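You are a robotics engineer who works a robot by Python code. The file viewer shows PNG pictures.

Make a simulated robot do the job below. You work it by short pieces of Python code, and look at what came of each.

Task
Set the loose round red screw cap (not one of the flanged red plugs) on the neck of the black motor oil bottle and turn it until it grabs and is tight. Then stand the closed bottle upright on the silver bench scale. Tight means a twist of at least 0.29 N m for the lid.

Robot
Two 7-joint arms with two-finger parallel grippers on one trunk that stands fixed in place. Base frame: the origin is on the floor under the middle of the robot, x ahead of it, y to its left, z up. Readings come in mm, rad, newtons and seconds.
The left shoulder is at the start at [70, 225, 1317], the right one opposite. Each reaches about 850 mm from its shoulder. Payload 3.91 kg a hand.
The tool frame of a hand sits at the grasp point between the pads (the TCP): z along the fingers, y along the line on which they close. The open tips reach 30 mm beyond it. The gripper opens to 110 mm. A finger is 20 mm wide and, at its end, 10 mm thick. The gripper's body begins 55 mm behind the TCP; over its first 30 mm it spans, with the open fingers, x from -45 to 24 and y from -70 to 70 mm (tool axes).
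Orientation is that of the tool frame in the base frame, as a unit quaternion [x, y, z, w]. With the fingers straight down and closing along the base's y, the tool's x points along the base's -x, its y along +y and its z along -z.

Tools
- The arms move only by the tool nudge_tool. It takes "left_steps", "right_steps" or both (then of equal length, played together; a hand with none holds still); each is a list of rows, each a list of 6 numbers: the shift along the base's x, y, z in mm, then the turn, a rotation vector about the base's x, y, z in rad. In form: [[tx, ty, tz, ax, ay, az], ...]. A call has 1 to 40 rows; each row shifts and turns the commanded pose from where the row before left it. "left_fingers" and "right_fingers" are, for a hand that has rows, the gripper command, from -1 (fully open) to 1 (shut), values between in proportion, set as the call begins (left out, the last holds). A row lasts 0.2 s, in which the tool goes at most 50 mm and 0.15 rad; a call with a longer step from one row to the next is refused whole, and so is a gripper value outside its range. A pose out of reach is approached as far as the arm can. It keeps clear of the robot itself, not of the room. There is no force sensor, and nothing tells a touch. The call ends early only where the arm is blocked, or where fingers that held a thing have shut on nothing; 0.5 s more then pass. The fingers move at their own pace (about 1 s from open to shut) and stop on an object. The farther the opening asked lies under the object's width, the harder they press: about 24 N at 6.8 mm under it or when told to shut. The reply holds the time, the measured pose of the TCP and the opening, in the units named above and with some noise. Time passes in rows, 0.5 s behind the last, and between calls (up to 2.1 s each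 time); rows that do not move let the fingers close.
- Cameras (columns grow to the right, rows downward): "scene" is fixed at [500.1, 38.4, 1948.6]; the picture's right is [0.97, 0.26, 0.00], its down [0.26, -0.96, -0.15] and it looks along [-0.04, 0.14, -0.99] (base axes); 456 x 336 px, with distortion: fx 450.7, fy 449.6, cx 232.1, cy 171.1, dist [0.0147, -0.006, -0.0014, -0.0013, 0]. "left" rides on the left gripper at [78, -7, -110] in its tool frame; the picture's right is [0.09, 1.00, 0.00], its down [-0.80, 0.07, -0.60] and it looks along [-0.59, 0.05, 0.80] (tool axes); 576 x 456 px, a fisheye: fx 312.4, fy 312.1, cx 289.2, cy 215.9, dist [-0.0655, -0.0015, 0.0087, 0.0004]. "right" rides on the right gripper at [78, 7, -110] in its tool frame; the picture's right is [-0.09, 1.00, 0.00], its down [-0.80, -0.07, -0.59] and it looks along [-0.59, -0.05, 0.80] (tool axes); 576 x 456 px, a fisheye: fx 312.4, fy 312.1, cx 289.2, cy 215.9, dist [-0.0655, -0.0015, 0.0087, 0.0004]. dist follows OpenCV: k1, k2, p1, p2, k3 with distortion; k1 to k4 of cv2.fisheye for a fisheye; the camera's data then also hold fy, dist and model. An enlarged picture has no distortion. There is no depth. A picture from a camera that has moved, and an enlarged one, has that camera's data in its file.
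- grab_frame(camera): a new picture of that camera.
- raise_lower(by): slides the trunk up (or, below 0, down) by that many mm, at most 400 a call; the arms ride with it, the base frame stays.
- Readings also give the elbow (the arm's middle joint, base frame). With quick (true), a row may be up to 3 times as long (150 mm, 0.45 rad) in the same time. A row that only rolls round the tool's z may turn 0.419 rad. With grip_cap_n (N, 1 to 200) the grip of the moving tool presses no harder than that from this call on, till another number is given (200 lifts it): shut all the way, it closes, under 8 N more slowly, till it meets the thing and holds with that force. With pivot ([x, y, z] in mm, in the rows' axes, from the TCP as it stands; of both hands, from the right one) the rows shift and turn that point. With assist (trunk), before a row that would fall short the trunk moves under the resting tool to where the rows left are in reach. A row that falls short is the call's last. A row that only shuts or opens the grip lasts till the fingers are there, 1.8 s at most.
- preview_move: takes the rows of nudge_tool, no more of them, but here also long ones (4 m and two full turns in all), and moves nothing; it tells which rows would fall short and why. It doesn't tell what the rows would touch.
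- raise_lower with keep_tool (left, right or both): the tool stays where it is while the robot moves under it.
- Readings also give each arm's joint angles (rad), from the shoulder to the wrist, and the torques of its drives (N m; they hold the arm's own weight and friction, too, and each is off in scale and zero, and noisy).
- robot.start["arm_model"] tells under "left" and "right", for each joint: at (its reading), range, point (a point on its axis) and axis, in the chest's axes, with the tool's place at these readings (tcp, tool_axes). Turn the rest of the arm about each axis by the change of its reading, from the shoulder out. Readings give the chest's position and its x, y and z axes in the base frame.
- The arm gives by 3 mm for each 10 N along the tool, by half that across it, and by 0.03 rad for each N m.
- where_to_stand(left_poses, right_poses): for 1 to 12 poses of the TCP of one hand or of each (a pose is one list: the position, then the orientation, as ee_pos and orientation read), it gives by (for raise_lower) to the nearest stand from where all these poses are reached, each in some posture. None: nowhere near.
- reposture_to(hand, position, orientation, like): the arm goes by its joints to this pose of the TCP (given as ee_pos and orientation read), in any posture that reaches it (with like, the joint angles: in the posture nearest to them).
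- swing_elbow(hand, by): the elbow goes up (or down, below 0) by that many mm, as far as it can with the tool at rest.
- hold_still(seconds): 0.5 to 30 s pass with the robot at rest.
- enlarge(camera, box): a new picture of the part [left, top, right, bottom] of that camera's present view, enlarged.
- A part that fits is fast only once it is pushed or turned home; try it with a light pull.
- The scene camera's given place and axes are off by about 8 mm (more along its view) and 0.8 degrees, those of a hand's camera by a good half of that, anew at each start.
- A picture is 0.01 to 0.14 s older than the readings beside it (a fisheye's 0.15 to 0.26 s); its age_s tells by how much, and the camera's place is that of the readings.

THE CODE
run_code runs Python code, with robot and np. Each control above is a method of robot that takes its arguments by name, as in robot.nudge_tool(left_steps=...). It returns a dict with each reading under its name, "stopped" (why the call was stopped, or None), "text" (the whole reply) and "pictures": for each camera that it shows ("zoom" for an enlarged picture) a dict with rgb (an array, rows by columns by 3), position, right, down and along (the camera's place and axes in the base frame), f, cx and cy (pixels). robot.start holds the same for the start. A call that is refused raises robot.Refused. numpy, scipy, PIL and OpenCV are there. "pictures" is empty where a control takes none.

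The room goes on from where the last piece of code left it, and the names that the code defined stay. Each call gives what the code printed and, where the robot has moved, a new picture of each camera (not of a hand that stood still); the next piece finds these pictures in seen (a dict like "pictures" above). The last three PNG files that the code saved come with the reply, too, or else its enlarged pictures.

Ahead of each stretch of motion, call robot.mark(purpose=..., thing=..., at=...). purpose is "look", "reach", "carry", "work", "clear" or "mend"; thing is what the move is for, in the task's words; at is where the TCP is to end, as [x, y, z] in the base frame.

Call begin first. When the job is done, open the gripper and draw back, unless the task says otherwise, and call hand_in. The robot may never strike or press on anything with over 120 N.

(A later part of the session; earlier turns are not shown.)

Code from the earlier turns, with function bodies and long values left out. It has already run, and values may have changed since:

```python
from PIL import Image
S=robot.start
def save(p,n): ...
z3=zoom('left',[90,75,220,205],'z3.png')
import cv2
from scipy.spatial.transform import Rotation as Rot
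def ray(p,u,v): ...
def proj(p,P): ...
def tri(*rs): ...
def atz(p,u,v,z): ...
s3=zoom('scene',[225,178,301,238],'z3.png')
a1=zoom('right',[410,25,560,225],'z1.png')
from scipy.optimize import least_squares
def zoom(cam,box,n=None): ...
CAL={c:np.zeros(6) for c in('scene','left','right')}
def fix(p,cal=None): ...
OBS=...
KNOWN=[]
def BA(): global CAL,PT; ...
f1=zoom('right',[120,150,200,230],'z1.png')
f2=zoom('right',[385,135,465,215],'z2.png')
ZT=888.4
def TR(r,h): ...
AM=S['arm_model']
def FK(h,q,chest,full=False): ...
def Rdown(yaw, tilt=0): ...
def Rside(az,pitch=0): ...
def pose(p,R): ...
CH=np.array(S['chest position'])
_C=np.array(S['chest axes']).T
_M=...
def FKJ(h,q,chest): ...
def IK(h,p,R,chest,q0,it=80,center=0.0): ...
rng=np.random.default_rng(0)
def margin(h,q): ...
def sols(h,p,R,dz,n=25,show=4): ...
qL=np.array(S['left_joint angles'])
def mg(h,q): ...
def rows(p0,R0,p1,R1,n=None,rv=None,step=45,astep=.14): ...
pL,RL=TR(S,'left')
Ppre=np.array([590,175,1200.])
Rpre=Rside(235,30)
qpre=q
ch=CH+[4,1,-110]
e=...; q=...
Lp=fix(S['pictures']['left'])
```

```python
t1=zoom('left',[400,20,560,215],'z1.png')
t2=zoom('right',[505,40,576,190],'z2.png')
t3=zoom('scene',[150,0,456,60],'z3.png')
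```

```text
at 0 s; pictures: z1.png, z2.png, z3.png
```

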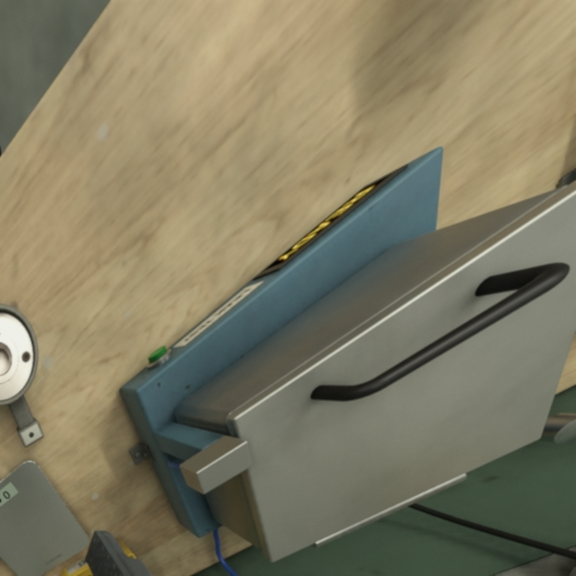

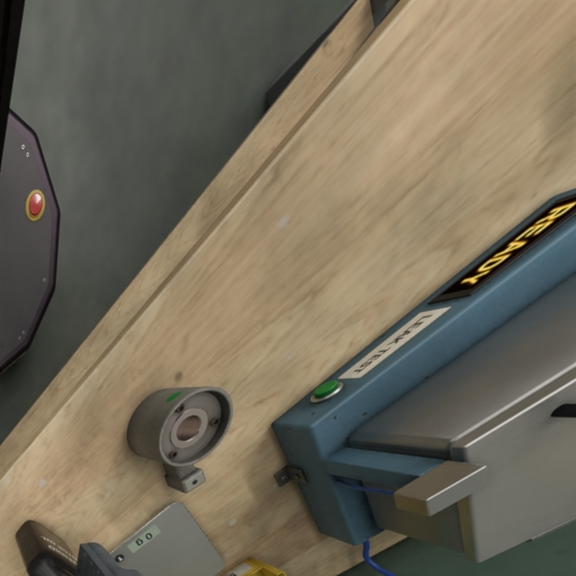

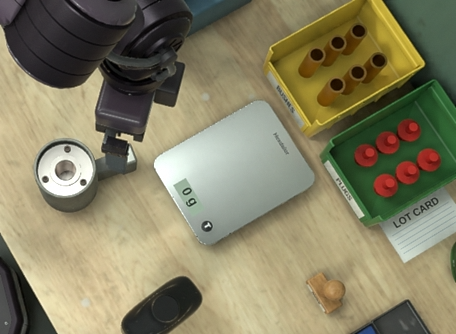

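```python
A,B=fix(t1),fix(t2)
for n,a,b in[('lid corner',(235,416),(464,448)),('lid back',(273,561),(477,562)),('latch1',(203,493),(431,516)),('latch2',(195,472),(426,499)),('latch3',(248,442),(486,466)),('handle foot',(313,394),(552,410))]:
    print(n,tri(ray(A,*a),ray(B,*b)))
print('lid far',atz(A,541,438,1085).round(),'foot2',atz(A,480,289,1085).round(),'foot1',atz(A,317,393,1085).round())
f=atz(A,317,393,1085);o,d=ray(A,370,388);t=(f[:2]-o[:2])@d[:2]/(d[:2]@d[:2]);print('handle top',(o+t*d).round())
print('base',atz(A,441,148,945).round(),atz(A,199,537,930).round(),atz(fix(t3),192,29,890).round())
print('bins',[atz(fix(t3),u,v,960).round() for u,v in[(266,62),(308,133),(321,157),(367,224)]])
```

```text
lid corner (array([ 385.5,  519.4, 1083.9]), [1.6, 1.6])
lid back (array([ 544.1,  683. , 1075.9]), [0.5, 0.5])
latch1 (array([ 453.5,  512.2, 1106. ]), [0.2, 0.2])
latch2 (array([ 434.1,  495.4, 1102.3]), [0.1, 0.1])
latch3 (array([ 403.2,  533.5, 1100.1]), [0.1, 0.1])
handle foot (array([ 359.8,  590.8, 1074.8]), [0.5, 0.5])
lid far [ 375.  838. 1085.] foot2 [ 286.  658. 1085.] foot1 [ 360.  584. 1085.]
handle top [ 355.  584. 1126.]
base [165. 686. 945.] [584. 689. 930.] [488. 595. 890.]
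bins [array([613., 534., 960.]), array([700., 438., 960.]), array([727., 406., 960.]), array([816., 321., 960.])]
at 0 s; pictures: none, as the robot has not moved
```

```python
for P,az,pit in[((580,200,1260),235,50),((575,200,1270),235,60),((580,200,1290),240,45),((570,200,1280),235,70)]:
    R=Rside(az,pit)
    q,e,pts=IK('left',np.array(P,float),R,CH+[4,1,0],[2.0,.42,-2.26,.9,0,1.6,-2],center=.3)
    tr=[FKJ('left',qL+(q-qL)*t,CH+[4,1,0]) for t in np.linspace(0,1,21)]
    tp=np.array([a[0] for a in tr]);w=np.array([a[2][5] for a in tr]);el=np.array([a[2][3] for a in tr])
    d=tp[-1]-tp[0];s=np.clip((tp-tp[0])@d/(d@d),0,1);dev=np.linalg.norm(tp-tp[0]-s[:,None]*d,axis=1).max()
    print(P,az,pit,q.round(2),round(e,1),'tcp min',tp[tp[:,2].argmin()].round(),'wrist min',w[w[:,2].argmin()].round(),'elb',el[:,2].min().round(),'dev',dev.round())
```

```text
(580, 200, 1260) 235 50 [ 2.3   0.48 -2.57  1.19 -0.39  1.53 -2.35] 33.6 tcp min [ 517.  298. 1181.] wrist min [ 530.  449. 1210.] elb 1292.0 dev 160.0
(575, 200, 1270) 235 60 [ 2.32  0.33 -2.57  1.11 -1.11  1.44 -3.  ] 23.5 tcp min [ 490.  278. 1146.] wrist min [ 498.  462. 1192.] elb 1286.0 dev 171.0
(580, 200, 1290) 240 45 [ 2.01  0.57 -2.36  0.88  0.9   1.85 -1.04] 0.0 tcp min [ 556.  359. 1236.] wrist min [ 531.  547. 1227.] elb 1281.0 dev 182.0
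(570, 200, 1280) 235 70 [ 2.4   0.29 -2.57  1.18 -1.17  1.31 -3.  ] 17.1 tcp min [ 491.  262. 1152.] wrist min [ 504.  441. 1211.] elb 1288.0 dev 168.0
at 0 s; pictures: none, as the robot has not moved
```

```python
u1=np.array([.696,.718]);u2=np.array([-.718,.696]);c0=np.array([385,519.])
def dbox(P,lo,hi):
    L=np.c_[(P[:,:2]-c0)@u1,(P[:,:2]-c0)@u2,P[:,2]];return np.linalg.norm(np.maximum(0,np.maximum(np.array(lo)-L,L-np.array(hi))),axis=1)
def dcyl(P,c,r,z): return np.hypot(np.maximum(0,np.linalg.norm(P[:,:2]-c,axis=1)-r),np.maximum(0,P[:,2]-z))
def spheres(h,q,ch):
    p,R,pts,_=FKJ(h,q,ch)
    sp=[(pts[3]+(pts[5]-pts[3])*t,70) for t in np.linspace(0,1,6)]
    for l,r in[((0,0,-130),55),((-10,45,-80),40),((-10,-45,-80),40),((78,0,-115),30),((-65,0,-130),25),((0,60,15),16),((0,-60,15),16)]: sp.append((p+R@np.array(l),r))
    return np.array([s[0] for s in sp]),np.array([s[1] for s in sp])
def clear(h,q,ch,bottle=True):
    P,r=spheres(h,q,ch)
    d=[dbox(P,[0,0,0],[240,240,1088]),dbox(P,[15,-55,0],[50,5,1108]),dbox(P,[15,50,0],[45,185,1137]),dcyl(P,(357,286),50,990),dcyl(P,(437,341),20,946)]
    if bottle:d+=[dcyl(P,(545,114),20,1097)]
    return np.array([(x-r).min() for x in d])
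best=[]
for P,az,pit in[((585,200,1260),238,30),((585,200,1260),238,40),((580,200,1290),240,45),((580,200,1290),240,35)]:
    R=Rside(az,pit)
    for q5 in(0,.5,.9,1.3):
        q,e,pts=IK('left',np.array(P,float),R,CH+[4,1,0],[1.9,.55,-2.3,.85,q5,1.8,-2+q5],center=.03)
        if e>1:continue
        c=np.min([clear('left',qL+(q-qL)*t,CH+[4,1,0]) for t in np.linspace(0,1,21)],0)
        tp=np.array([FKJ('left',qL+(q-qL)*t,CH+[4,1,0])[0] for t in np.linspace(0,1,21)])
        d=tp[-1]-tp[0];s=np.clip((tp-tp[0])@d/(d@d),0,1);dev=np.linalg.norm(tp-tp[0]-s[:,None]*d,axis=1).max()
        print(P,az,pit,q.round(2),mg('left',q),c.round(),tp[:,2].min().round(),dev.round())
```

```text
(585, 200, 1260) 238 30 [ 1.97  0.57 -2.33  0.91  0.03  1.82 -1.91] 0.18 [ 41.  25.  17. 171. 178. 106.] 1186.0 178.0
(585, 200, 1260) 238 30 [ 1.87  0.61 -2.21  0.87  0.4   1.86 -1.53] 0.15 [ 55.  37.  26. 200. 201. 126.] 1207.0 183.0
(585, 200, 1260) 238 30 [ 1.81  0.61 -2.13  0.83  0.56  1.9  -1.35] 0.11 [ 61.  42.  30. 212. 212. 134.] 1217.0 186.0
(585, 200, 1260) 238 30 [ 1.79  0.61 -2.1   0.82  0.61  1.92 -1.3 ] 0.09 [ 62.  44.  31. 217. 215. 136.] 1221.0 187.0
(585, 200, 1260) 238 40 [ 2.11  0.53 -2.52  0.98  0.13  1.74 -1.88] 0.04 [ 48.  23.  20. 158. 168.  87.] 1177.0 174.0
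(585, 200, 1260) 238 40 [ 1.98  0.57 -2.4   0.9   0.63  1.8  -1.38] 0.17 [ 55.  36.  29. 193. 196. 114.] 1201.0 182.0
(585, 200, 1260) 238 40 [ 1.91  0.57 -2.3   0.85  0.79  1.86 -1.2 ] 0.15 [ 60.  43.  31. 207. 208. 124.] 1212.0 186.0
(585, 200, 1260) 238 40 [ 1.88  0.57 -2.26  0.83  0.83  1.88 -1.15] 0.12 [ 62.  45.  33. 211. 211. 127.] 1216.0 188.0
(580, 200, 1290) 240 45 [ 2.14  0.55 -2.52  0.98  0.61  1.75 -1.37] 0.04 [ 73.  51.  39. 197. 205. 115.] 1215.0 175.0
(580, 200, 1290) 240 45 [ 2.08  0.56 -2.46  0.94  0.76  1.79 -1.21] 0.11 [ 75.  54.  43. 209. 214. 126.] 1224.0 178.0
(580, 200, 1290) 240 45 [ 2.01  0.57 -2.36  0.88  0.91  1.85 -1.04] 0.16 [ 80.  61.  47. 223. 228. 138.] 1237.0 182.0
(580, 200, 1290) 240 45 [ 1.98  0.57 -2.32  0.87  0.94  1.88 -0.99] 0.13 [ 82.  64.  48. 227. 233. 141.] 1241.0 184.0
(580, 200, 1290) 240 35 [ 2.11  0.58 -2.42  0.99  0.04  1.77 -1.86] 0.15 [ 64.  45.  36. 180. 194. 113.] 1205.0 172.0
(580, 200, 1290) 240 35 [ 2.    0.62 -2.3   0.94  0.49  1.82 -1.41] 0.19 [ 76.  57.  44. 213. 221. 138.] 1229.0 177.0
(580, 200, 1290) 240 35 [ 1.92  0.62 -2.2   0.89  0.67  1.87 -1.21] 0.14 [ 83.  64.  48. 228. 233. 149.] 1242.0 182.0
(580, 200, 1290) 240 35 [ 1.89  0.62 -2.16  0.87  0.73  1.89 -1.14] 0.12 [ 86.  67.  48. 233. 237. 153.] 1246.0 184.0
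at 0 s; pictures: none, as the robot has not moved
```

```python
P=np.array([580,200,1305.]);R=Rside(238,35)
q,e,pts=IK('left',P,R,CH+[4,1,0],[2.0,.62,-2.3,.94,.49,1.82,-1.41],center=.02);print(q.round(2),e)
print(np.min([clear('left',qL+(q-qL)*t,CH+[4,1,0]) for t in np.linspace(0,1,21)],0).round())
robot.mark(purpose='reach',thing='black motor oil bottle',at=[558,129,1005])
r=robot.reposture_to(hand='left',position=pose(P,R)[:3],orientation=pose(P,R)[3:],like=[float(a) for a in q])
print(r['text'])
```

```text
[ 2.    0.6  -2.26  0.9   0.44  1.87 -1.44] 5.0543403530329066e-05
[ 79.  61.  47. 220. 228. 148.]
time: 5.0
left_ee_pos: [582.4, 201.3, 1302.6]
left_orientation: [-0.43, 0.777, -0.222, -0.403]
left_gripper_width: 110.0
left_joint angles: [1.986, 0.604, -2.239, 0.887, 0.489, 1.888, -1.388]
left_joint torques: [19.01, -2.21, 5.29, -4.35, 0.42, -0.24, -0.09]
left_elbow: [309.2, 381.9, 1408.9]
right_ee_pos: [376.3, -20.8, 1325.0]
right_orientation: [0.0, 1.0, 0.0, -0.001]
right_gripper_width: 110.0
right_joint angles: [2.576, 0.279, -1.805, 1.772, -1.463, 0.951, 2.998]
right_joint torques: [8.4, 3.36, 3.91, -6.38, -0.12, -0.07, 0.0]
right_elbow: [228.0, -289.3, 1562.1]
trunk travel left (down, up): [-812.0, 128.0]
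chest position: [6.2, 1.7, 1315.8]
chest axes: [[1.0, 0.0, -0.0044], [0.0, 1.0, -0.0011], [0.0044, 0.0011, 1.0]]
at 5 s; pictures: scene, left
```

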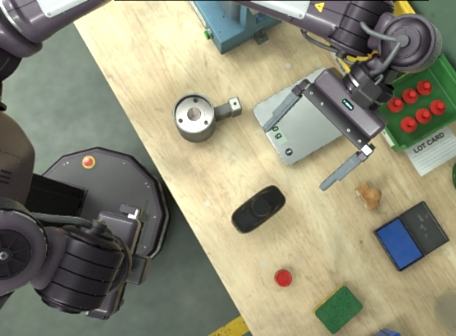

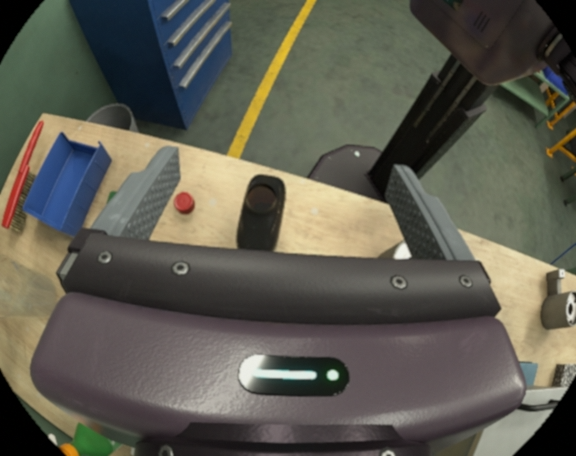

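```python
r1=r
d1=zoom('left',[165,150,335,255],'z1.png')
d2=zoom('scene',[255,50,400,200],'z2.png')
d3=zoom('left',[228,168,298,252],'z3.png')
```

```text
at 5 s; pictures: z1.png, z2.png, z3.png
```

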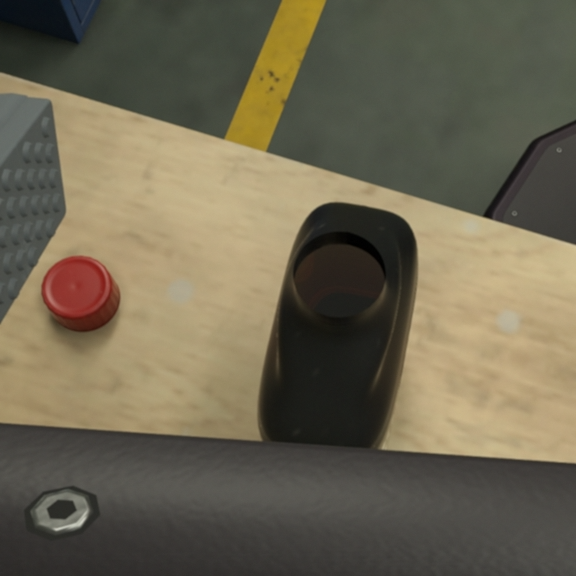

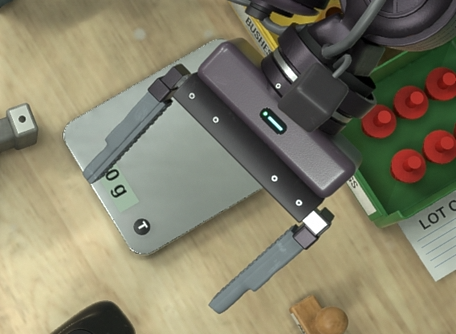

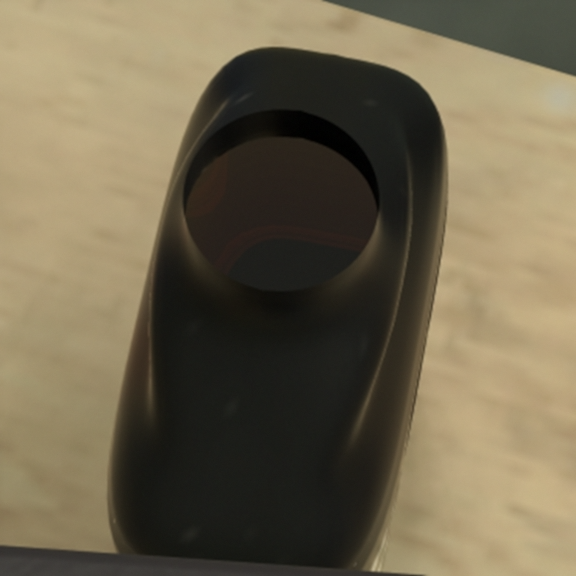

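```python
OBS['cap'].append((d1,77,286));OBS['T_spot'].append((d1,180,291));OBS['T_spot2'].append((d1,509,322));OBS['neck'].append((d3,281.5,200.5))
BA()
# tool frame from a picture's camera data
RC={h:Rot.from_quat([0,1,0,0]).as_matrix().T@np.c_[S['pictures'][h]['right'],S['pictures'][h]['down'],S['pictures'][h]['along']] for h in('left','right')}
print(RC['left'].round(4),RC['right'].round(4))
print((TR(r1,'left')[1].T@np.c_[d1['right'],d1['down'],d1['along']]).round(4), TR(r1,'left')[1].T@(d1['position']-TR(r1,'left')[0]))
g1=zoom('left',[140,135,200,195],'z1.png');g2=zoom('left',[370,150,430,210],'z2.png')
pl,Rl=TR(r1,'left')
print(proj(fix(d2),[pl+Rl@[8,60,30],pl+Rl@[8,-60,30]]))
```

```text
cost 14.379470536215296 table 871.1 3.7 scale 890.7
scene [ 0.3823 -2.7534 -9.3463 -0.0016  0.0117  0.0116]
left [ 4.279   0.0606  1.9609  0.0035  0.0022 -0.0001]
right [-0.9217 -2.3865  6.0457  0.0093  0.0022 -0.0003]
cap [647.7 -18.  893.6] [1.5 3.2 3.8]
T_spot [597.6   2.1 871.2] [1.4 3.1 3.7]
T_spot2 [432.5 110.3 871.1] [1.5 2.5 3.7]
neck [ 547.3  114.2 1087.2] [1.2 2.2 2.4]
tbtn [592.  275.6 891.6] [1.7 2.  4.2]
S_l1 [523.2 329.2 890.7] [1.6 2.  4.1]
S_l2 [540.4 345.5 890.7] [1.6 2.  4.1]
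S_l3 [582.3 302.3 890.7] [1.6 2.  4.1]
S_l4 [564.9 285.3 890.7] [1.6 2.  4.1]
sc1 [350.9 325.4 960.2] [1.8 2.  3.9]
sc2 [387.6 280.8 960.2] [1.7 1.9 3.7]
sc3 [330.5 271.2 961.6] [1.9 2.8 4.9]
lug [438.7 348.8 929.5] [1.7 2.  4.3]
T_spot3 [540.8 496.6 871.2] [2.1 2.3 3.7]
knob [802.1 218.7 929.5] [3.1 2.5 4.6]
T_dark [811.5 108.6 871.1] [2.5 2.9 3.7]
[[ 0.0882 -0.802  -0.5907]
 [ 0.9961  0.0716  0.0515]
 [ 0.0009 -0.593   0.8052]] [[-0.0891 -0.8009 -0.5922]
 [ 0.996  -0.0719 -0.0527]
 [-0.0004 -0.5945  0.8041]]
[[ 0.0866 -0.8017 -0.5914]
 [ 0.9962  0.0694  0.0518]
 [-0.0005 -0.5937  0.8046]] [  78.78588395   -6.99355208 -110.87891919]
[[ 89.67012945 182.04213811]
 [214.70281995 308.86010978]]
at 5 s; pictures: z1.png, z2.png
```

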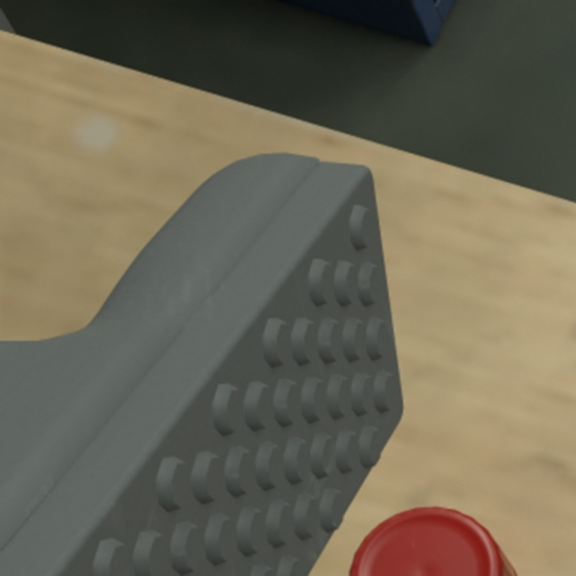

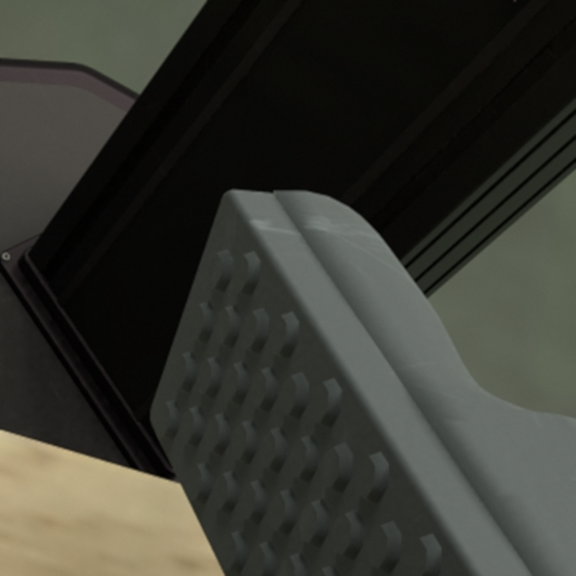

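```python
g=robot.grab_frame(camera='right')['pictures']['right'];print({a:b for a,b in g.items() if a!='rgb'})
CP={'left':np.array([78.3,-7,-110.3]),'right':np.array([78.3,7,-110.3])}
def orth(M):
    U,_,V=np.linalg.svd(M);return U@V
RC={'left':orth(np.array([[.0886,-.8014,-.5915],[.996,.0717,.0523],[0,-.5937,.8046]])),'right':orth(np.array([[-.0886,-.8014,-.5915],[.996,-.0717,-.0523],[0,-.5937,.8046]]))}
def toolof(p):
    R=orth(np.c_[p['right'],p['down'],p['along']])@RC[p['cam']].T
    return np.array(p['position'])-R@CP[p['cam']],R
TIPS=[(f1,416,180,10,-1),(f1,481,371,-10,-1),(f2,112,186,10,1),(f2,82,378,-10,1),(g1,371,166,10,-1),(g1,404,412,-10,-1),(g2,226,190,10,1),(g2,149,416,-10,1)]
for pic,u,v,x,s in TIPS:
    p,R=toolof(pic);o,d=ray(pic,u,v);o=R.T@(o-p);d=R.T@d;print(pic['cam'],(o+d*(30-o[2])/d[2]).round(1))
def key(p): return (p['cam'],)+tuple(np.round(np.array(p['position'])/1).astype(int))
STOPS=[]
def stop(p):
    if p['cam']=='scene':return None
    for i,(c,P,a) in enumerate(STOPS):
        if c==p['cam'] and np.linalg.norm(P-p['position'])<4 and np.linalg.norm(a-p['along'])<.02:return i
    STOPS.append((p['cam'],np.array(p['position']),np.array(p['along'])));return len(STOPS)-1
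SE={}
def fixs(p):
    i=stop(p);return fix(p,{p['cam']:CAL[p['cam']]+SE.get(i,0)})
def BA(show=None):
    global CAL,PT,SE,ZT,ZS
    names=list(OBS);cams=['scene','left','right']
    P0=[tri(*[ray(fix(p),u,v) for p,u,v in OBS[n]])[0] for n in names]
    O=[]
    for k,n in enumerate(names):
        for p,u,v in OBS[n]:
            R=np.c_[p['right'],p['down'],p['along']];O.append((k,cams.index(p['cam']),stop(p),np.array(p['position']),R,np.linalg.solve(R,ray(p,u,v)[1])))
    TP=[(cams.index(p['cam']),p['cam'],np.linalg.solve(np.c_[p['right'],p['down'],p['along']],ray(p,u,v)[1]),x,s) for p,u,v,x,s in TIPS]
    ns=len(STOPS);nP=3*len(names)
    x0=np.r_[np.concatenate([CAL[c] for c in cams]),880,900,56,30,np.ravel(P0),np.zeros(6*ns)]
    def res(x):
        cal=x[:18].reshape(3,6);se=x[22+nP:].reshape(-1,6);P=x[22:22+nP].reshape(-1,3)
        r=[cal[0]/np.array([5,5,10,.009,.009,.009]),(cal[1:]/np.array([3,3,5,.005,.005,.005])).ravel(),(se/np.array([1,1,1,.002,.002,.002])).ravel(),[(x[20]-55.7)/.6,(x[21]-30)/.7]]
        for k,c,s,o,R,d in O:
            cc=cal[c]+(se[s] if s is not None else 0);e=P[k]-o-R@cc[:3]
            r.append(np.cross(e/np.linalg.norm(e),R@(d+np.cross(cc[3:],d)))/.001)
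        for n,X in zip(names,P):
            if n[:2]=='T_': r.append([(X[2]-x[18])/.3])
            if n[:2]=='S_': r.append([(X[2]-x[19])/.3])
        for c,h,d,xx,s in TP:
            e=np.array([xx,s*x[20],x[21]])-CP[h]-RC[h]@cal[c,:3];r.append(np.cross(e,RC[h]@(d+np.cross(cal[c,3:],d)))/.4)
        for p,u,v,X,s in KNOWN:
            o,d=ray(fix(p,{'scene':cal[0]}),u,v);r.append(np.cross(X-o,d)/s)
        return np.concatenate(r)
    s=least_squares(res,x0,x_scale='jac')
    sd=np.sqrt(np.diag(np.linalg.inv(s.jac.T@s.jac)))
    CAL={c:s.x[6*i:6*i+6] for i,c in enumerate(cams)};SE=dict(enumerate(s.x[22+nP:].reshape(-1,6)))
    PT=dict(zip(names,s.x[22:22+nP].reshape(-1,3)));ZT,ZS=s.x[18:20]
    print('cost',round(s.cost,1),'table',s.x[18].round(1),sd[18].round(1),'scale',s.x[19].round(1),'tip',s.x[20:22].round(1))
    for c in cams: print(c,CAL[c].round(4))
    for i in SE: print(STOPS[i][0],SE[i].round(4))
    for i,n in enumerate(names):
        if show is None or n in show: print(n,PT[n].round(1),sd[22+3*i:25+3*i].round(1))
KNOWN=[(d2,88,181,pl+Rl@[7,60,30],1.5),(d2,213,306,pl+Rl@[7,-60,30],1.5)]
BA(['cap','neck','tbtn'])
```

```text
{'position': array([ 295.6,  -12.8, 1435.8]), 'right': array([ 0.0891,  0.9961, -0.0009]), 'down': array([ 0.8014, -0.0711,  0.5938]), 'along': array([ 0.5914, -0.0536, -0.8046]), 'f': 312.4, 'cx': 289.2, 'cy': 215.9, 'fy': 312.1, 'dist': array([-0.0655, -0.0015,  0.0087,  0.0004]), 'model': 'fisheye', 'age_s': 0.183}
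right [ 11.4 -59.7  30. ]
right [ -9.4 -60.   30. ]
right [10.6 59.4 30. ]
right [-9.9 59.3 30. ]
left [ 14.  -58.1  30. ]
left [ -5.4 -58.3  30. ]
left [13.1 53.9 30. ]
left [-6.3 53.7 30. ]
cost 22.2 table 875.7 2.9 scale 894.4 tip [56.1 30.4]
scene [ 1.2304 -1.5392 -5.2493 -0.0013  0.0139  0.009 ]
left [ 1.5472  3.9221  2.5039  0.0057  0.0027 -0.0035]
right [-0.4701 -0.0116  9.8431  0.0058  0.0049 -0.0019]
right [-0.3223 -0.1101  0.0307  0.0011  0.0004  0.0004]
left [ 0.2011 -0.9484  0.0726  0.0027 -0.0006 -0.0006]
left [ 0.6678  0.3026  0.5076 -0.001   0.0014  0.0011]
cap [650.1 -16.4 897.4] [1.6 1.6 3. ]
neck [ 550.4  114.5 1088.2] [0.9 0.9 1.7]
tbtn [594.3 274.7 895.5] [1.6 1.3 3.4]
at 5 s; pictures: none, as the robot has not moved
```

```python
for h in('left','right'):
    print(h,FKJ(h,r1[h+'_joint angles'],r1['chest position'])[0].round(1),r1[h+'_ee_pos'])
for dz in(-100,-120,-140,-160,-190):
    ch=CH+[8,1,dz-2]
    q,e,pts=IK('right',np.array([651,-16,909.]),Rdown(165),ch,[1.67,-.3,-2.4,.5,-1.08,.88,0],center=.3);print('dz',dz,'cap',q.round(2),round(e,1),mg('right',q))
    for p in[(640,-16,1000),(630,-16,1060),(535,40,1135),(525,30,1135)]:
        q,e,pts=IK('right',np.array(p,float),Rdown(165),ch,q,center=.3);print('   ',p,q.round(2),round(e,1),mg('right',q))
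for x in(651,660,670):print(robot.where_to_stand(right_poses=[pose([x,-16,909],Rdown(165))])['text'])
```

```text
left [ 578.3  200.4 1306.6] [582.4, 201.3, 1302.6]
right [ 371.   -22.4 1326.6] [376.3, -20.8, 1325.0]
dz -100 cap [ 1.62 -0.33 -2.57  0.4  -1.07  0.92 -0.35] 1.0 0.0
    (640, -16, 1000) [ 1.87 -0.26 -2.46  0.63 -1.16  0.93 -0.35] 0.0 0.11
    (630, -16, 1060) [ 2.02 -0.24 -2.47  0.73 -1.18  1.03 -0.34] 0.0 0.09
    (535, 40, 1135) [ 2.36 -0.17 -2.26  1.19 -1.1   1.02  0.01] 0.0 0.24
    (525, 30, 1135) [ 2.38 -0.11 -2.24  1.27 -1.09  0.99  0.03] 0.0 0.29
dz -120 cap [ 1.68 -0.32 -2.57  0.46 -1.06  0.94 -0.33] 0.1 0.0
    (640, -16, 1000) [ 1.92 -0.26 -2.49  0.64 -1.16  0.99 -0.35] 0.0 0.08
    (630, -16, 1060) [ 2.07 -0.26 -2.52  0.73 -1.16  1.11 -0.32] 0.0 0.04
    (535, 40, 1135) [ 2.4  -0.19 -2.29  1.16 -1.1   1.09 -0.01] 0.0 0.21
    (525, 30, 1135) [ 2.43 -0.13 -2.26  1.24 -1.1   1.05  0.01] 0.0 0.27
dz -140 cap [ 1.74 -0.3  -2.56  0.51 -1.06  0.96 -0.31] 0.1 0.0
    (640, -16, 1000) [ 1.96 -0.27 -2.53  0.65 -1.14  1.05 -0.33] 0.0 0.04
    (630, -16, 1060) [ 2.08 -0.29 -2.57  0.66 -1.21  1.18 -0.39] 0.2 0.0
    (535, 40, 1135) [ 2.44 -0.21 -2.33  1.13 -1.09  1.16 -0.03] 0.0 0.19
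    (525, 30, 1135) [ 2.47 -0.15 -2.29  1.21 -1.1   1.12 -0.01] 0.0 0.25
dz -160 cap [ 1.78 -0.3  -2.56  0.54 -1.07  0.99 -0.31] 0.0 0.0
    (640, -16, 1000) [ 2.   -0.29 -2.57  0.65 -1.13  1.12 -0.32] 0.1 0.0
    (630, -16, 1060) [ 2.13 -0.29 -2.57  0.7  -1.2   1.2  -0.37] 4.6 0.0
    (535, 40, 1135) [ 2.49 -0.24 -2.38  1.1  -1.07  1.24 -0.03] 0.0 0.16
    (525, 30, 1135) [ 2.51 -0.18 -2.33  1.17 -1.1   1.19 -0.03] 0.0 0.22
dz -190 cap [ 1.82 -0.32 -2.57  0.5  -1.15  1.04 -0.38] 0.7 0.0
    (640, -16, 1000) [ 2.02 -0.31 -2.57  0.58 -1.26  1.16 -0.45] 4.9 0.0
    (630, -16, 1060) [ 2.11 -0.34 -2.57  0.56 -1.47  1.27 -0.62] 21.0 0.0
    (535, 40, 1135) [ 2.55 -0.28 -2.47  1.06 -0.96  1.37  0.02] 0.0 0.1
    (525, 30, 1135) [ 2.57 -0.23 -2.41  1.12 -1.05  1.32 -0.04] 0.0 0.15
by: -200.0
by: -200.0
by: None
at 5 s; pictures: scene
```

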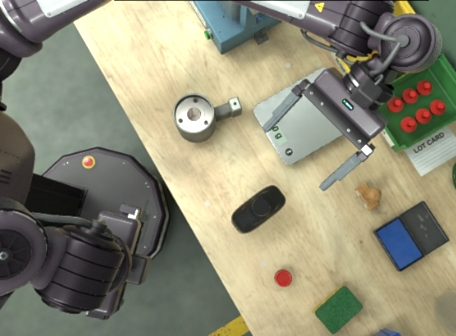

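```python
robot.mark(purpose='reach',thing='black motor oil bottle',at=[563,130,995])
r=robot.raise_lower(by=-140);print(r['text']);r2=r
e1=zoom('left',[110,60,360,200],'z1.png')
e2=zoom('right',[270,150,400,260],'z2.png')
e3=zoom('left',[215,50,305,170],'z3.png')
```

```text
time: 7.3
left_ee_pos: [580.7, 202.1, 1165.4]
left_orientation: [-0.429, 0.776, -0.224, -0.405]
left_gripper_width: 110.0
left_joint angles: [2.0, 0.604, -2.257, 0.899, 0.449, 1.876, -1.429]
left_joint torques: [18.15, -3.38, 4.84, -4.96, 0.47, -0.13, -0.16]
left_elbow: [305.5, 382.9, 1274.2]
right_ee_pos: [373.9, -21.2, 1185.9]
right_orientation: [0.0, 1.0, 0.0, 0.0]
right_gripper_width: 110.0
right_joint angles: [2.576, 0.279, -1.805, 1.77, -1.463, 0.949, 2.997]
right_joint torques: [8.28, 2.86, 3.88, -6.51, -0.04, -0.13, 0.03]
right_elbow: [233.6, -290.1, 1425.3]
trunk travel left (down, up): [-672.0, 268.0]
chest position: [3.8, 1.3, 1176.7]
chest axes: [[1.0, 0.0, -0.004], [0.0, 1.0, -0.0011], [0.004, 0.0011, 1.0]]
at 7 s; pictures: scene, right, left, z1.png, z2.png, z3.png
```

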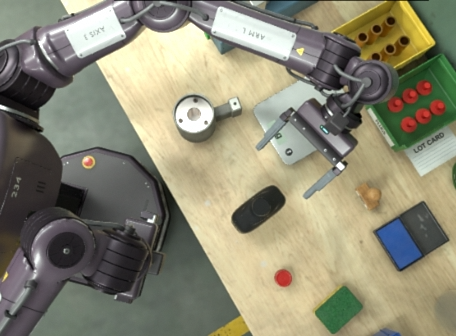

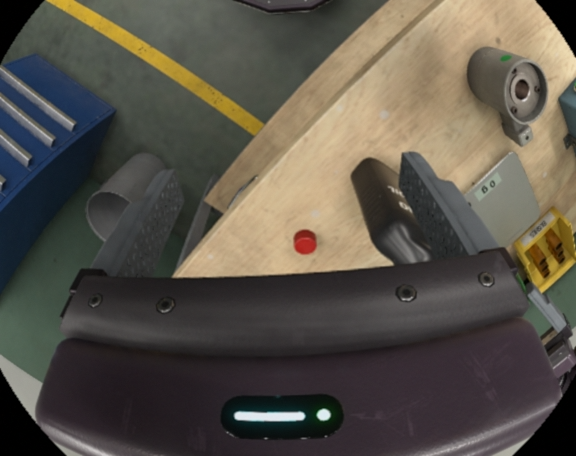

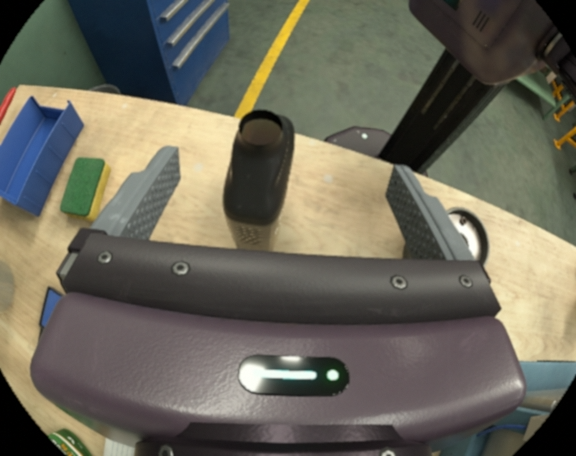

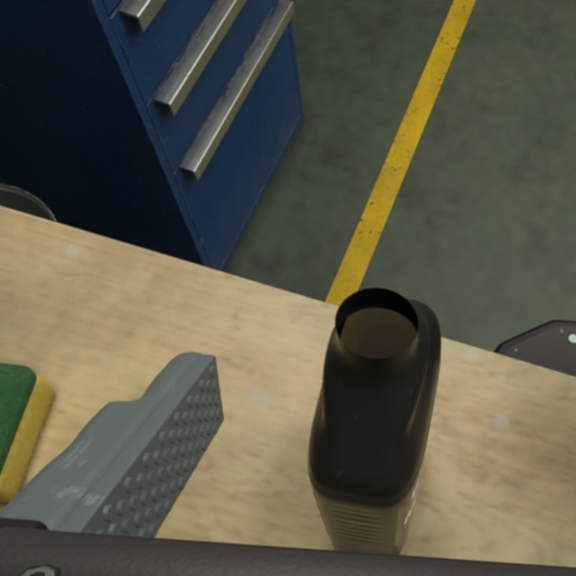

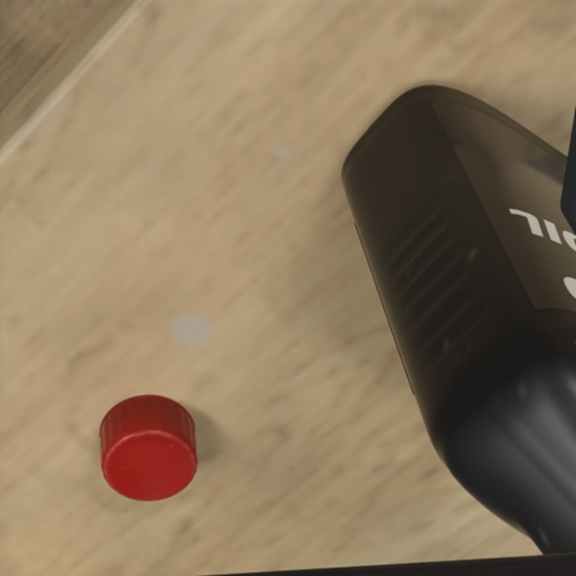

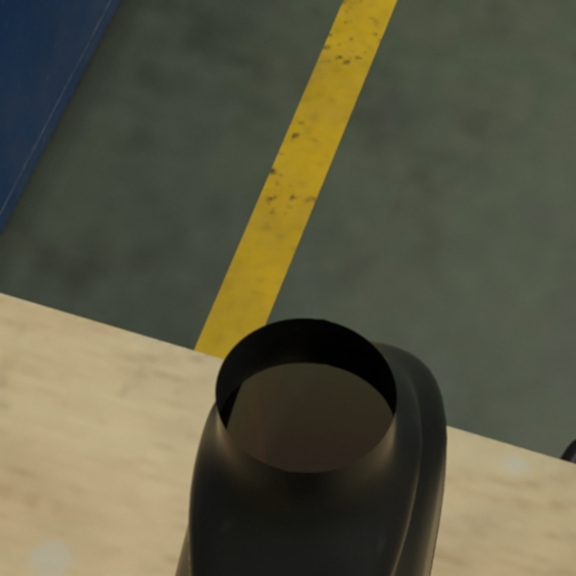

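```python
OBS['cap'].append((e2,149.5,465));OBS['T_spot']+=[(e2,191,329),(e1,258,399)];OBS['T_spot2'].append((e1,502,422));OBS['neck'].append((e3,306.5,393.5))
OBS['T_s5']=[(g1,95,133),(e1,72,251)]
BA(['cap','neck','tbtn'])
from PIL import ImageDraw
def circ(c,r,n=60): t=np.linspace(0,2*np.pi,n);return np.array(c)+r*np.c_[np.cos(t),np.sin(t),0*t]
def sect(c,z,az,a=60,b=29,e=4,n=80):
    t=np.linspace(0,2*np.pi,n);x=a*np.sign(np.cos(t))*abs(np.cos(t))**(2/e);y=b*np.sign(np.sin(t))*abs(np.sin(t))**(2/e);A=np.radians(az)
    return np.c_[c[0]+x*np.cos(A)-y*np.sin(A),c[1]+x*np.sin(A)+y*np.cos(A),0*t+z]
def over(p,curves,name,gam=.6,raw=False):
    im=Image.fromarray((255*(np.asarray(p['rgb'])/255.)**gam).astype(np.uint8));D=ImageDraw.Draw(im)
    for i,c in enumerate(curves):
        for u,v in proj(p if raw else fixs(p),c): D.ellipse([u-.6,v-.6,u+.6,v+.6],fill=['lime','cyan','yellow','magenta','white'][i%5])
    im.save(name)
N=PT['neck'];Cp=PT['cap']
cur=[circ(N,17.3),sect(N,ZT+4,49,61),sect(N,1020,49,61),circ(Cp-[0,0,1.5],19.5),circ([Cp[0],Cp[1],ZT],19.5)]
over(e1,cur,'z1.png');over(e2,cur,'z2.png');over(s3,cur,'z3.png')
```

```text
cost 28.2 table 878.5 2.2 scale 897.5 tip [56.  30.2]
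scene [ 0.9412 -1.1561 -3.4774 -0.0005  0.0146  0.0079]
left [ 1.3438  3.6828  2.765   0.004   0.0038 -0.0032]
right [-0.5645 -0.2797 10.0344  0.0036  0.0055 -0.0017]
right [0.1454 0.0327 0.0712 0.0012 0.0014 0.0004]
left [ 0.642  -1.3564 -0.5772  0.0035 -0.0019 -0.0016]
left [ 0.4115  0.4787  0.0645 -0.0011  0.0008  0.0008]
right [-0.4052  0.3518  0.0556 -0.0007 -0.0008  0.0001]
left [-0.2424  0.5889  1.3135 -0.0013  0.002   0.0014]
cap [649.9 -15.1 900.2] [1.4 1.3 2.2]
neck [ 550.2  115.  1090. ] [0.7 0.7 1.2]
tbtn [594.  274.6 898.5] [1.4 1.2 2.8]
at 7 s; pictures: z1.png, z2.png, z3.png
```

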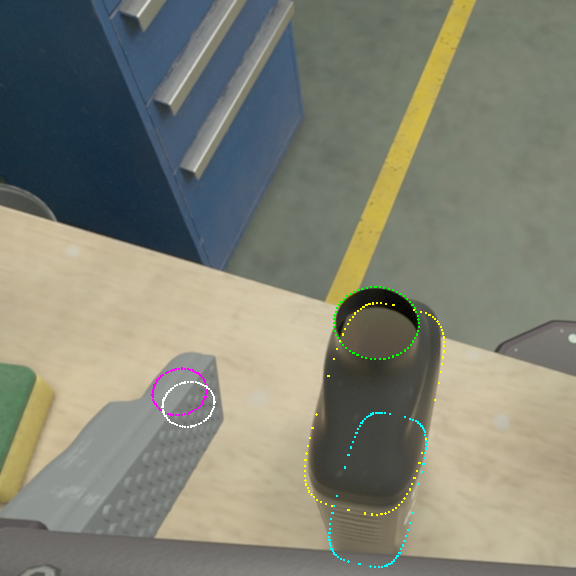

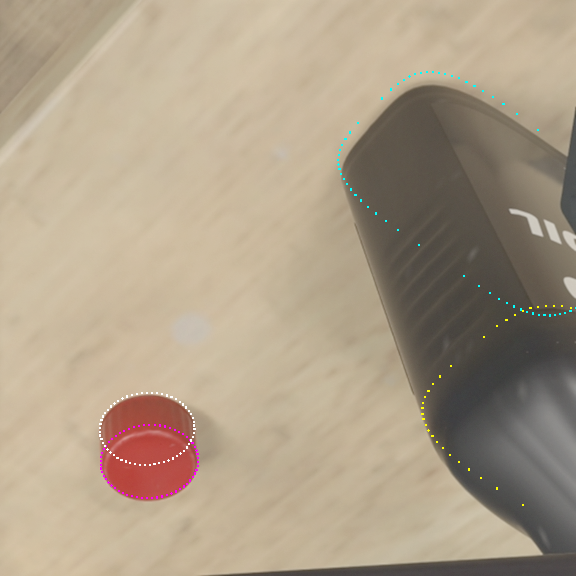

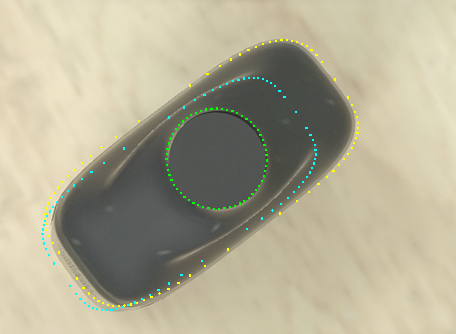

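```python
from scipy.interpolate import PchipInterpolator
def path(p0,R0,wps,n,ease=.6):
    """wps: list of (s, pos, rotvec from R0); smooth rows through them"""
    s=[0]+[w[0] for w in wps];V=[np.r_[p0,0,0,0]]+[np.r_[w[1],w[2]] for w in wps]
    f=PchipInterpolator(s,np.array(V));v=np.ones(n);k=min(3,n//2)
    for i in range(k): v[i]=v[-1-i]=1-ease*(k-i)/k
    X=f(np.r_[0,np.cumsum(v)/v.sum()].clip(0,1));out=[]
    for a,b in zip(X[:-1],X[1:]):
        out.append([float(x) for x in np.r_[b[:3]-a[:3],(Rot.from_rotvec(b[3:])*Rot.from_rotvec(a[3:]).inv()).as_rotvec()]])
    return out
def rv(R0,R1): return Rot.from_matrix(R1@R0.T).as_rotvec()
def U(az): return np.array([np.cos(np.radians(az)),np.sin(np.radians(az)),0])
pl,Rl=toolof(e1);pr,Rr=toolof(e2);print(pl,pr,rv(Rl,TR(r2,'left')[1]),rv(Rr,TR(r2,'right')[1]))
BC=np.array([550.3,115.3,0])
GL=BC+21*U(49)+[0,0,1000]
Ls=path(pl,Rl,[(.55,BC+52*U(49)+[0,0,1060],rv(Rl,Rside(229,27))),(1,GL,rv(Rl,Rside(229,18)))],22)
PR=np.array([640,-15,985.])
Rs=path(pr,Rr,[(.6,[565,-20,1110],.62*rv(Rr,Rdown(165))),(1,PR,rv(Rr,Rdown(165)))],22)
print(np.linalg.norm(np.array(Rs)[:,3:],axis=1).max())
print(robot.preview_move(left_steps=Ls+[[0]*6]*2,right_steps=Rs+[[10,0,-37,0,0,0],[0,0,-37,0,0,0]])['text'])
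print(robot.preview_move(left_steps=Ls+[[0]*6]*2,right_steps=Rs+[[15,0,-37,0,0,0],[0,0,-42,0,0,0]])['text'])
```

```text
[ 581.91888581  201.10688415 1165.30084122] [ 373.78748927  -19.74130954 1185.15844818] [-0.00225568  0.00047407 -0.00236126] [-0.00059274  0.00079879  0.00008515]
0.15614924841477487
right hand would fall short: row 23, 24 (row 23: joint 3 at its end (1 is at the shoulder); short by 20.0 mm and 0.0 rad; another posture of the arm reaches the last pose; with assist the robot looks for a place from which the rows are in reach)
right hand would fall short: row 23, 24 (row 23: joint 3 at its end (1 is at the shoulder); short by 39.0 mm and 0.0 rad; another posture of the arm reaches the last pose; with assist the robot looks for a place from which the rows are in reach)
at 7 s; pictures: scene
```

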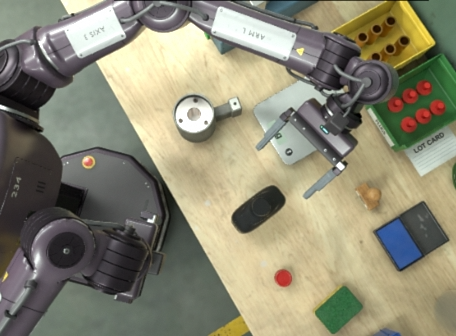

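```python
def pv(**k): return robot.preview_move(**k)['text']
for z in(860,885,912,940,985):
    for x in(635,642,650,655):
        Rs=path(pr,Rr,[(.6,[565,-20,1110-(985-z)*.5],.62*rv(Rr,Rdown(165))),(1,[x,-16,z],rv(Rr,Rdown(165)))],24)
        print(z,x,pv(right_steps=Rs+[[0]*6])[:150])
```

```text
860 635 every row is in reach
860 642 every row is in reach
860 650 right hand would fall short: row 24 (row 24: joint 3 at its end (1 is at the shoulder); short by 12.0 mm and 0.052 rad; another posture of the arm rea
860 655 right hand would fall short: row 23, 24 (row 23: joint 3 at its end (1 is at the shoulder); short by 16.0 mm and 0.07 rad; another posture of the arm 
885 635 every row is in reach
885 642 every row is in reach
885 650 right hand would fall short: row 23 (row 23: joint 3 at its end (1 is at the shoulder); short by 5.0 mm and 0.017 rad; another posture of the arm reac
885 655 right hand would fall short: row 23, 24 (row 23: joint 3 at its end (1 is at the shoulder); short by 12.0 mm and 0.052 rad; another posture of the arm
912 635 every row is in reach
912 642 every row is in reach
912 650 right hand would fall short: row 23 (row 23: joint 3 at its end (1 is at the shoulder); short by 4.0 mm and 0.017 rad; another posture of the arm reac
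912 655 right hand would fall short: row 23 (row 23: joint 3 at its end (1 is at the shoulder); short by 15.0 mm and 0.07 rad; another posture of the arm reac
940 635 every row is in reach
940 642 every row is in reach
940 650 right hand would fall short: row 24 (row 24: joint 3 at its end (1 is at the shoulder); short by 9.0 mm and 0.052 rad; another posture of the arm reac
940 655 right hand would fall short: row 22, 23 (row 22: joint 3 at its end (1 is at the shoulder); short by 7.0 mm and 0.035 rad; another posture of the arm 
985 635 every row is in reach
985 642 right hand would fall short: row 24 (row 24: joint 3 at its end (1 is at the shoulder); short by 6.0 mm and 0.035 rad; another posture of the arm reac
985 650 right hand would fall short: row 22, 23 (row 22: joint 3 at its end (1 is at the shoulder); short by 16.0 mm and 0.105 rad; another posture of the arm
985 655 right hand would fall short: row 21, 22, 24 (row 21: joint 3 at its end (1 is at the shoulder); short by 10.0 mm and 0.07 rad; another posture of the
at 7 s; pictures: scene
```

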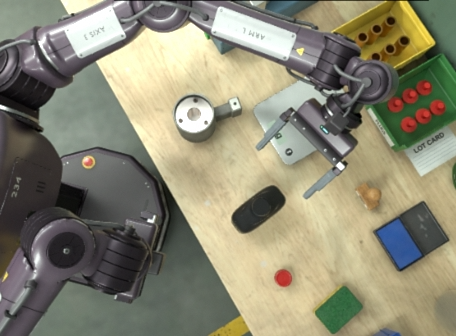

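```python
def Rlean(yaw,lean,az): return Rot.from_rotvec(np.radians(lean)*U(az-90)).as_matrix()@Rdown(yaw)
print(Rlean(110,4,20).round(3))
for lean in(2,3,4,5):
  for x in (651,656):
    R1=Rlean(110,lean,20)
    Rs=path(pr,Rr,[(.6,[560,-20,1105],.62*rv(Rr,R1)),(1,[x-6,-16,975],rv(Rr,R1))],22)
    print(lean,x,pv(right_steps=Rs+[[1,0,-11,0,0,0]]*6+[[0]*6])[:120])
```

```text
[[ 0.342 -0.937  0.066]
 [-0.94  -0.341  0.024]
 [-0.    -0.07  -0.998]]
2 651 every row is in reach
2 656 every row is in reach
3 651 every row is in reach
3 656 every row is in reach
4 651 every row is in reach
4 656 every row is in reach
5 651 every row is in reach
5 656 every row is in reach
at 7 s; pictures: scene
```

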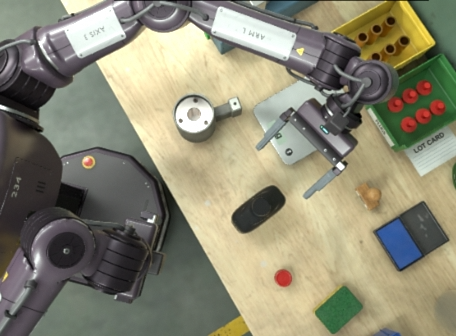

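```python
RG=Rlean(110,2.5,20);PR=np.array([647,-16,965.])
Rs=path(pr,Rr,[(.6,[560,-20,1100],.62*rv(Rr,RG)),(1,PR,rv(Rr,RG))],20)
Ls=path(pl,Rl,[(.55,BC+52*U(49)+[0,0,1060],rv(Rl,Rside(229,27))),(1,GL,rv(Rl,Rside(229,18)))],20)
t=pv(left_steps=Ls,right_steps=Rs);print(t)
if 'every row' in t:
    robot.mark(purpose='reach',thing='red screw cap (right hand) and black motor oil bottle (left hand)',at=[650,-15,913])
    r3=robot.nudge_tool(left_steps=Ls,right_steps=Rs,left_fingers=-1,right_fingers=-.27);print(r3['text'])
```

```text
every row is in reach
time: 12.6
left_ee_pos: [562.1, 130.2, 999.1]
left_orientation: [-0.335, 0.737, -0.244, -0.533]
left_gripper_width: 110.0
left_joint angles: [1.541, 0.482, -2.066, 0.812, 0.445, 1.864, -1.634]
left_joint torques: [19.07, -0.14, 4.97, -3.25, 0.47, 0.14, -0.16]
left_elbow: [344.3, 344.6, 1161.3]
right_ee_pos: [647.4, -18.9, 966.6]
right_orientation: [0.818, -0.574, 0.01, -0.017]
right_gripper_width: 70.1
right_joint angles: [1.941, -0.209, -2.491, 0.756, -1.0, 0.927, 0.752]
right_joint torques: [16.58, 1.84, 1.23, -7.49, -0.12, -0.07, 0.03]
right_elbow: [346.1, -151.3, 1266.5]
left joints allow a turn about the tool's z of: [1.047, -5.061]
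right joints allow a turn about the tool's z of: [1.571, -3.84]
trunk travel left (down, up): [-672.0, 268.0]
chest position: [6.4, 0.7, 1177.4]
chest axes: [[1.0, 0.0, -0.0054], [0.0, 1.0, -0.0011], [0.0054, 0.0011, 1.0]]
at 13 s; pictures: scene, right, left
```

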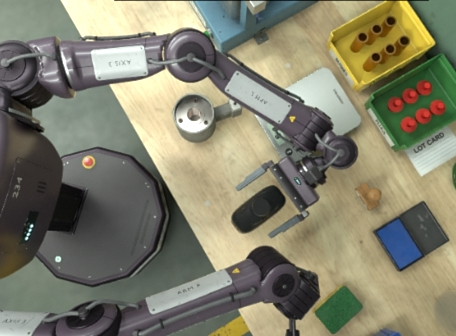

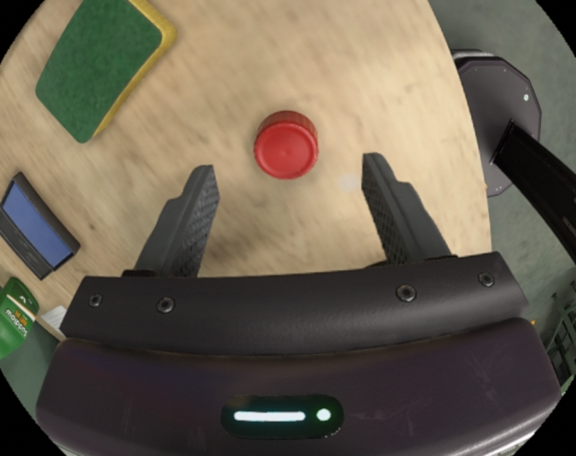

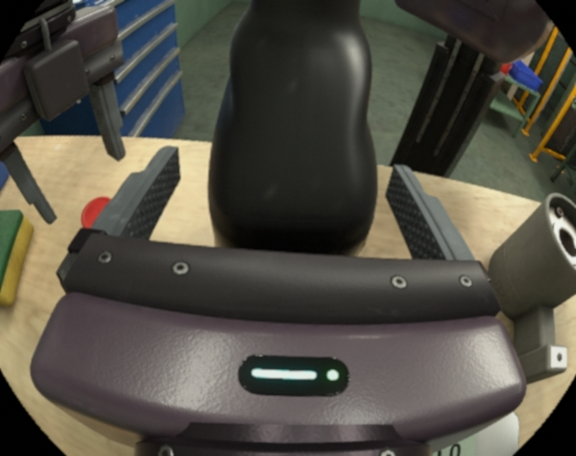

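```python
h1=zoom('right',[195,90,385,230],'z1.png')
h2=zoom('left',[170,0,420,120],'z2.png')
h3=zoom('scene',[220,150,330,245],'z3.png')
print(toolof(h1),toolof(h2))
```

```text
(array([646.73931546, -17.43465778, 965.04133462]), array([[ 0.33937534, -0.93997511,  0.03565348],
       [-0.94064417, -0.33898415,  0.01668191],
       [-0.00359461, -0.03919867, -0.99922497]])) (array([ 561.55397626,  129.60110169, 1000.18628245]), array([[-0.20692503, -0.75316153, -0.62444354],
       [-0.2317016 ,  0.65782573, -0.71664473],
       [ 0.95052428, -0.00360716, -0.31062934]]))
at 13 s; pictures: z1.png, z2.png, z3.png
```

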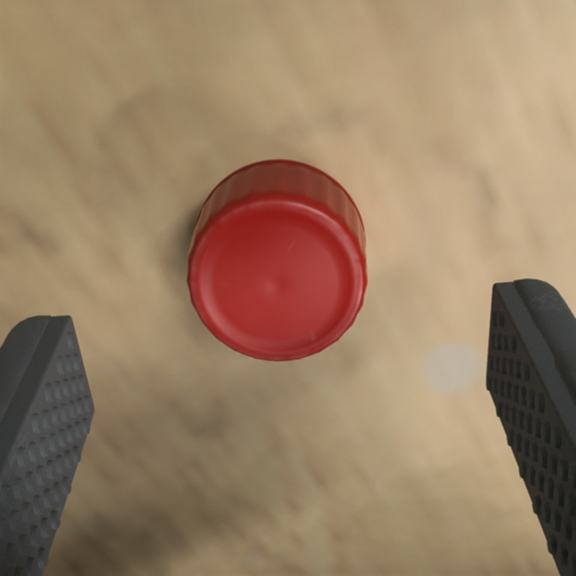

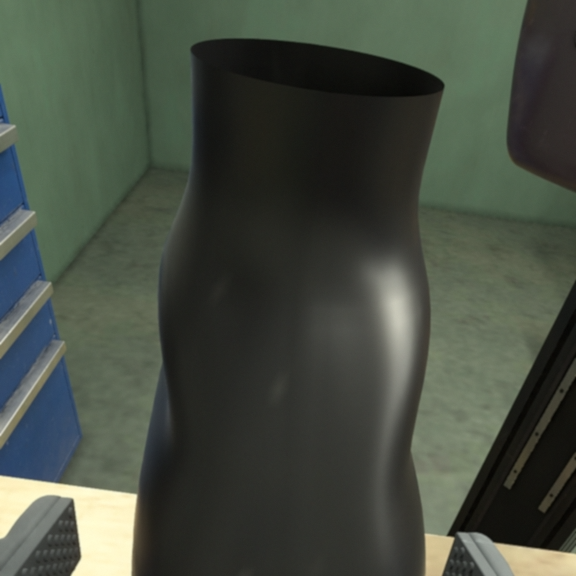

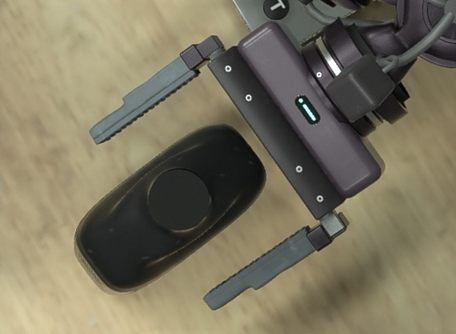

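```python
def fitcirc(p,uv,c0,r=None,z=None,r0=17.3):
    rs=[ray(p,u,v) for u,v in uv]
    def f(x):
        c=np.array([x[0],x[1],z if z else x[2]]);C=circ(c,r or x[3],720)
        out=[np.linalg.norm(np.cross(C-o,d),axis=1).min() for o,d in rs]
        return np.r_[out,1e-3*(x[3]-r0),1e-3*(x[2]-c0[2])]
    s=least_squares(f,np.r_[c0,r0],diff_step=1e-5);return s.x,np.abs(s.fun).max()
rim=[(191,49),(237,39),(300,43),(370,56),(420,72),(444,87),(410,96),(350,95),(290,86),(230,70)]
x,e=fitcirc(fix(h2),rim,PT['neck'],r=17.3);print(x,e,proj(fix(h2),x[:3]))
uc=proj(fix(h2),x[:3])[0]
OBS['neck'].append((h2,*uc));OBS['cap'].append((h1,277,287));OBS['T_spot'].append((h1,455,368))
BA(['cap','neck','tbtn'])
pl,Rl=toolof(h2);pr,Rr=toolof(h1)
print('neck in L tool',Rl.T@(x[:3]-pl),Rl.T@(PT['neck']-pl))
Cp=PT['cap'];print('cap by h1',atz(fix(h1),277,287,Cp[2]))
over(h1,[circ(Cp-[0,0,1.5],19.5),circ([Cp[0],Cp[1],ZT],19.5),[pr+Rr@[a,b*36,30] for a in(10,-10) for b in(1,-1)]],'z1.png')
over(h2,[circ(PT['neck'],17.3),circ(PT['neck']-[0,0,20],17.3),sect(PT['neck'],1020,49)],'z2.png')
```

```text
[ 547.21266098  112.7902843  1091.7693259    17.3       ] 0.32003579798457993 [[318.52881531  65.0956738 ]]
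cost 31.3 table 881.4 1.3 scale 900.3 tip [55.9 30.3]
scene [ 1.4914 -0.9678 -1.2202 -0.0001  0.0141  0.0071]
left [ 1.3527  3.7346  3.0888  0.0047  0.0038 -0.0037]
right [-0.7151 -0.6182 10.4268  0.0018  0.0066 -0.0016]
right [0.4547 0.1798 0.1234 0.0014 0.0018 0.0003]
left [ 0.8267 -1.489  -0.6041  0.0037 -0.0016 -0.0016]
left [ 0.1878  0.8447 -0.1809 -0.0018  0.0004  0.0004]
right [-0.081   0.6373 -0.0359 -0.0013 -0.0001 -0.0001]
left [ 0.0491  0.1396  1.0801 -0.0006  0.0022  0.0016]
right [ 0.1062 -0.4486  0.3508  0.0001 -0.0004  0.0004]
left [-0.2932  0.3671  0.4234 -0.0002 -0.0001 -0.0001]
cap [649.4 -13.8 903. ] [0.8 0.8 1.4]
neck [ 550.   115.3 1091.4] [0.6 0.6 0.9]
tbtn [593.3 274.2 901.4] [1.2 1.1 2.1]
neck in L tool [93.91457649 -0.58761616 -7.44565521] [ 92.42462254  -1.02370514 -10.82883286]
cap by h1 [649.43606155 -13.3253618  903.03090178]
at 13 s; pictures: z1.png, z2.png
```

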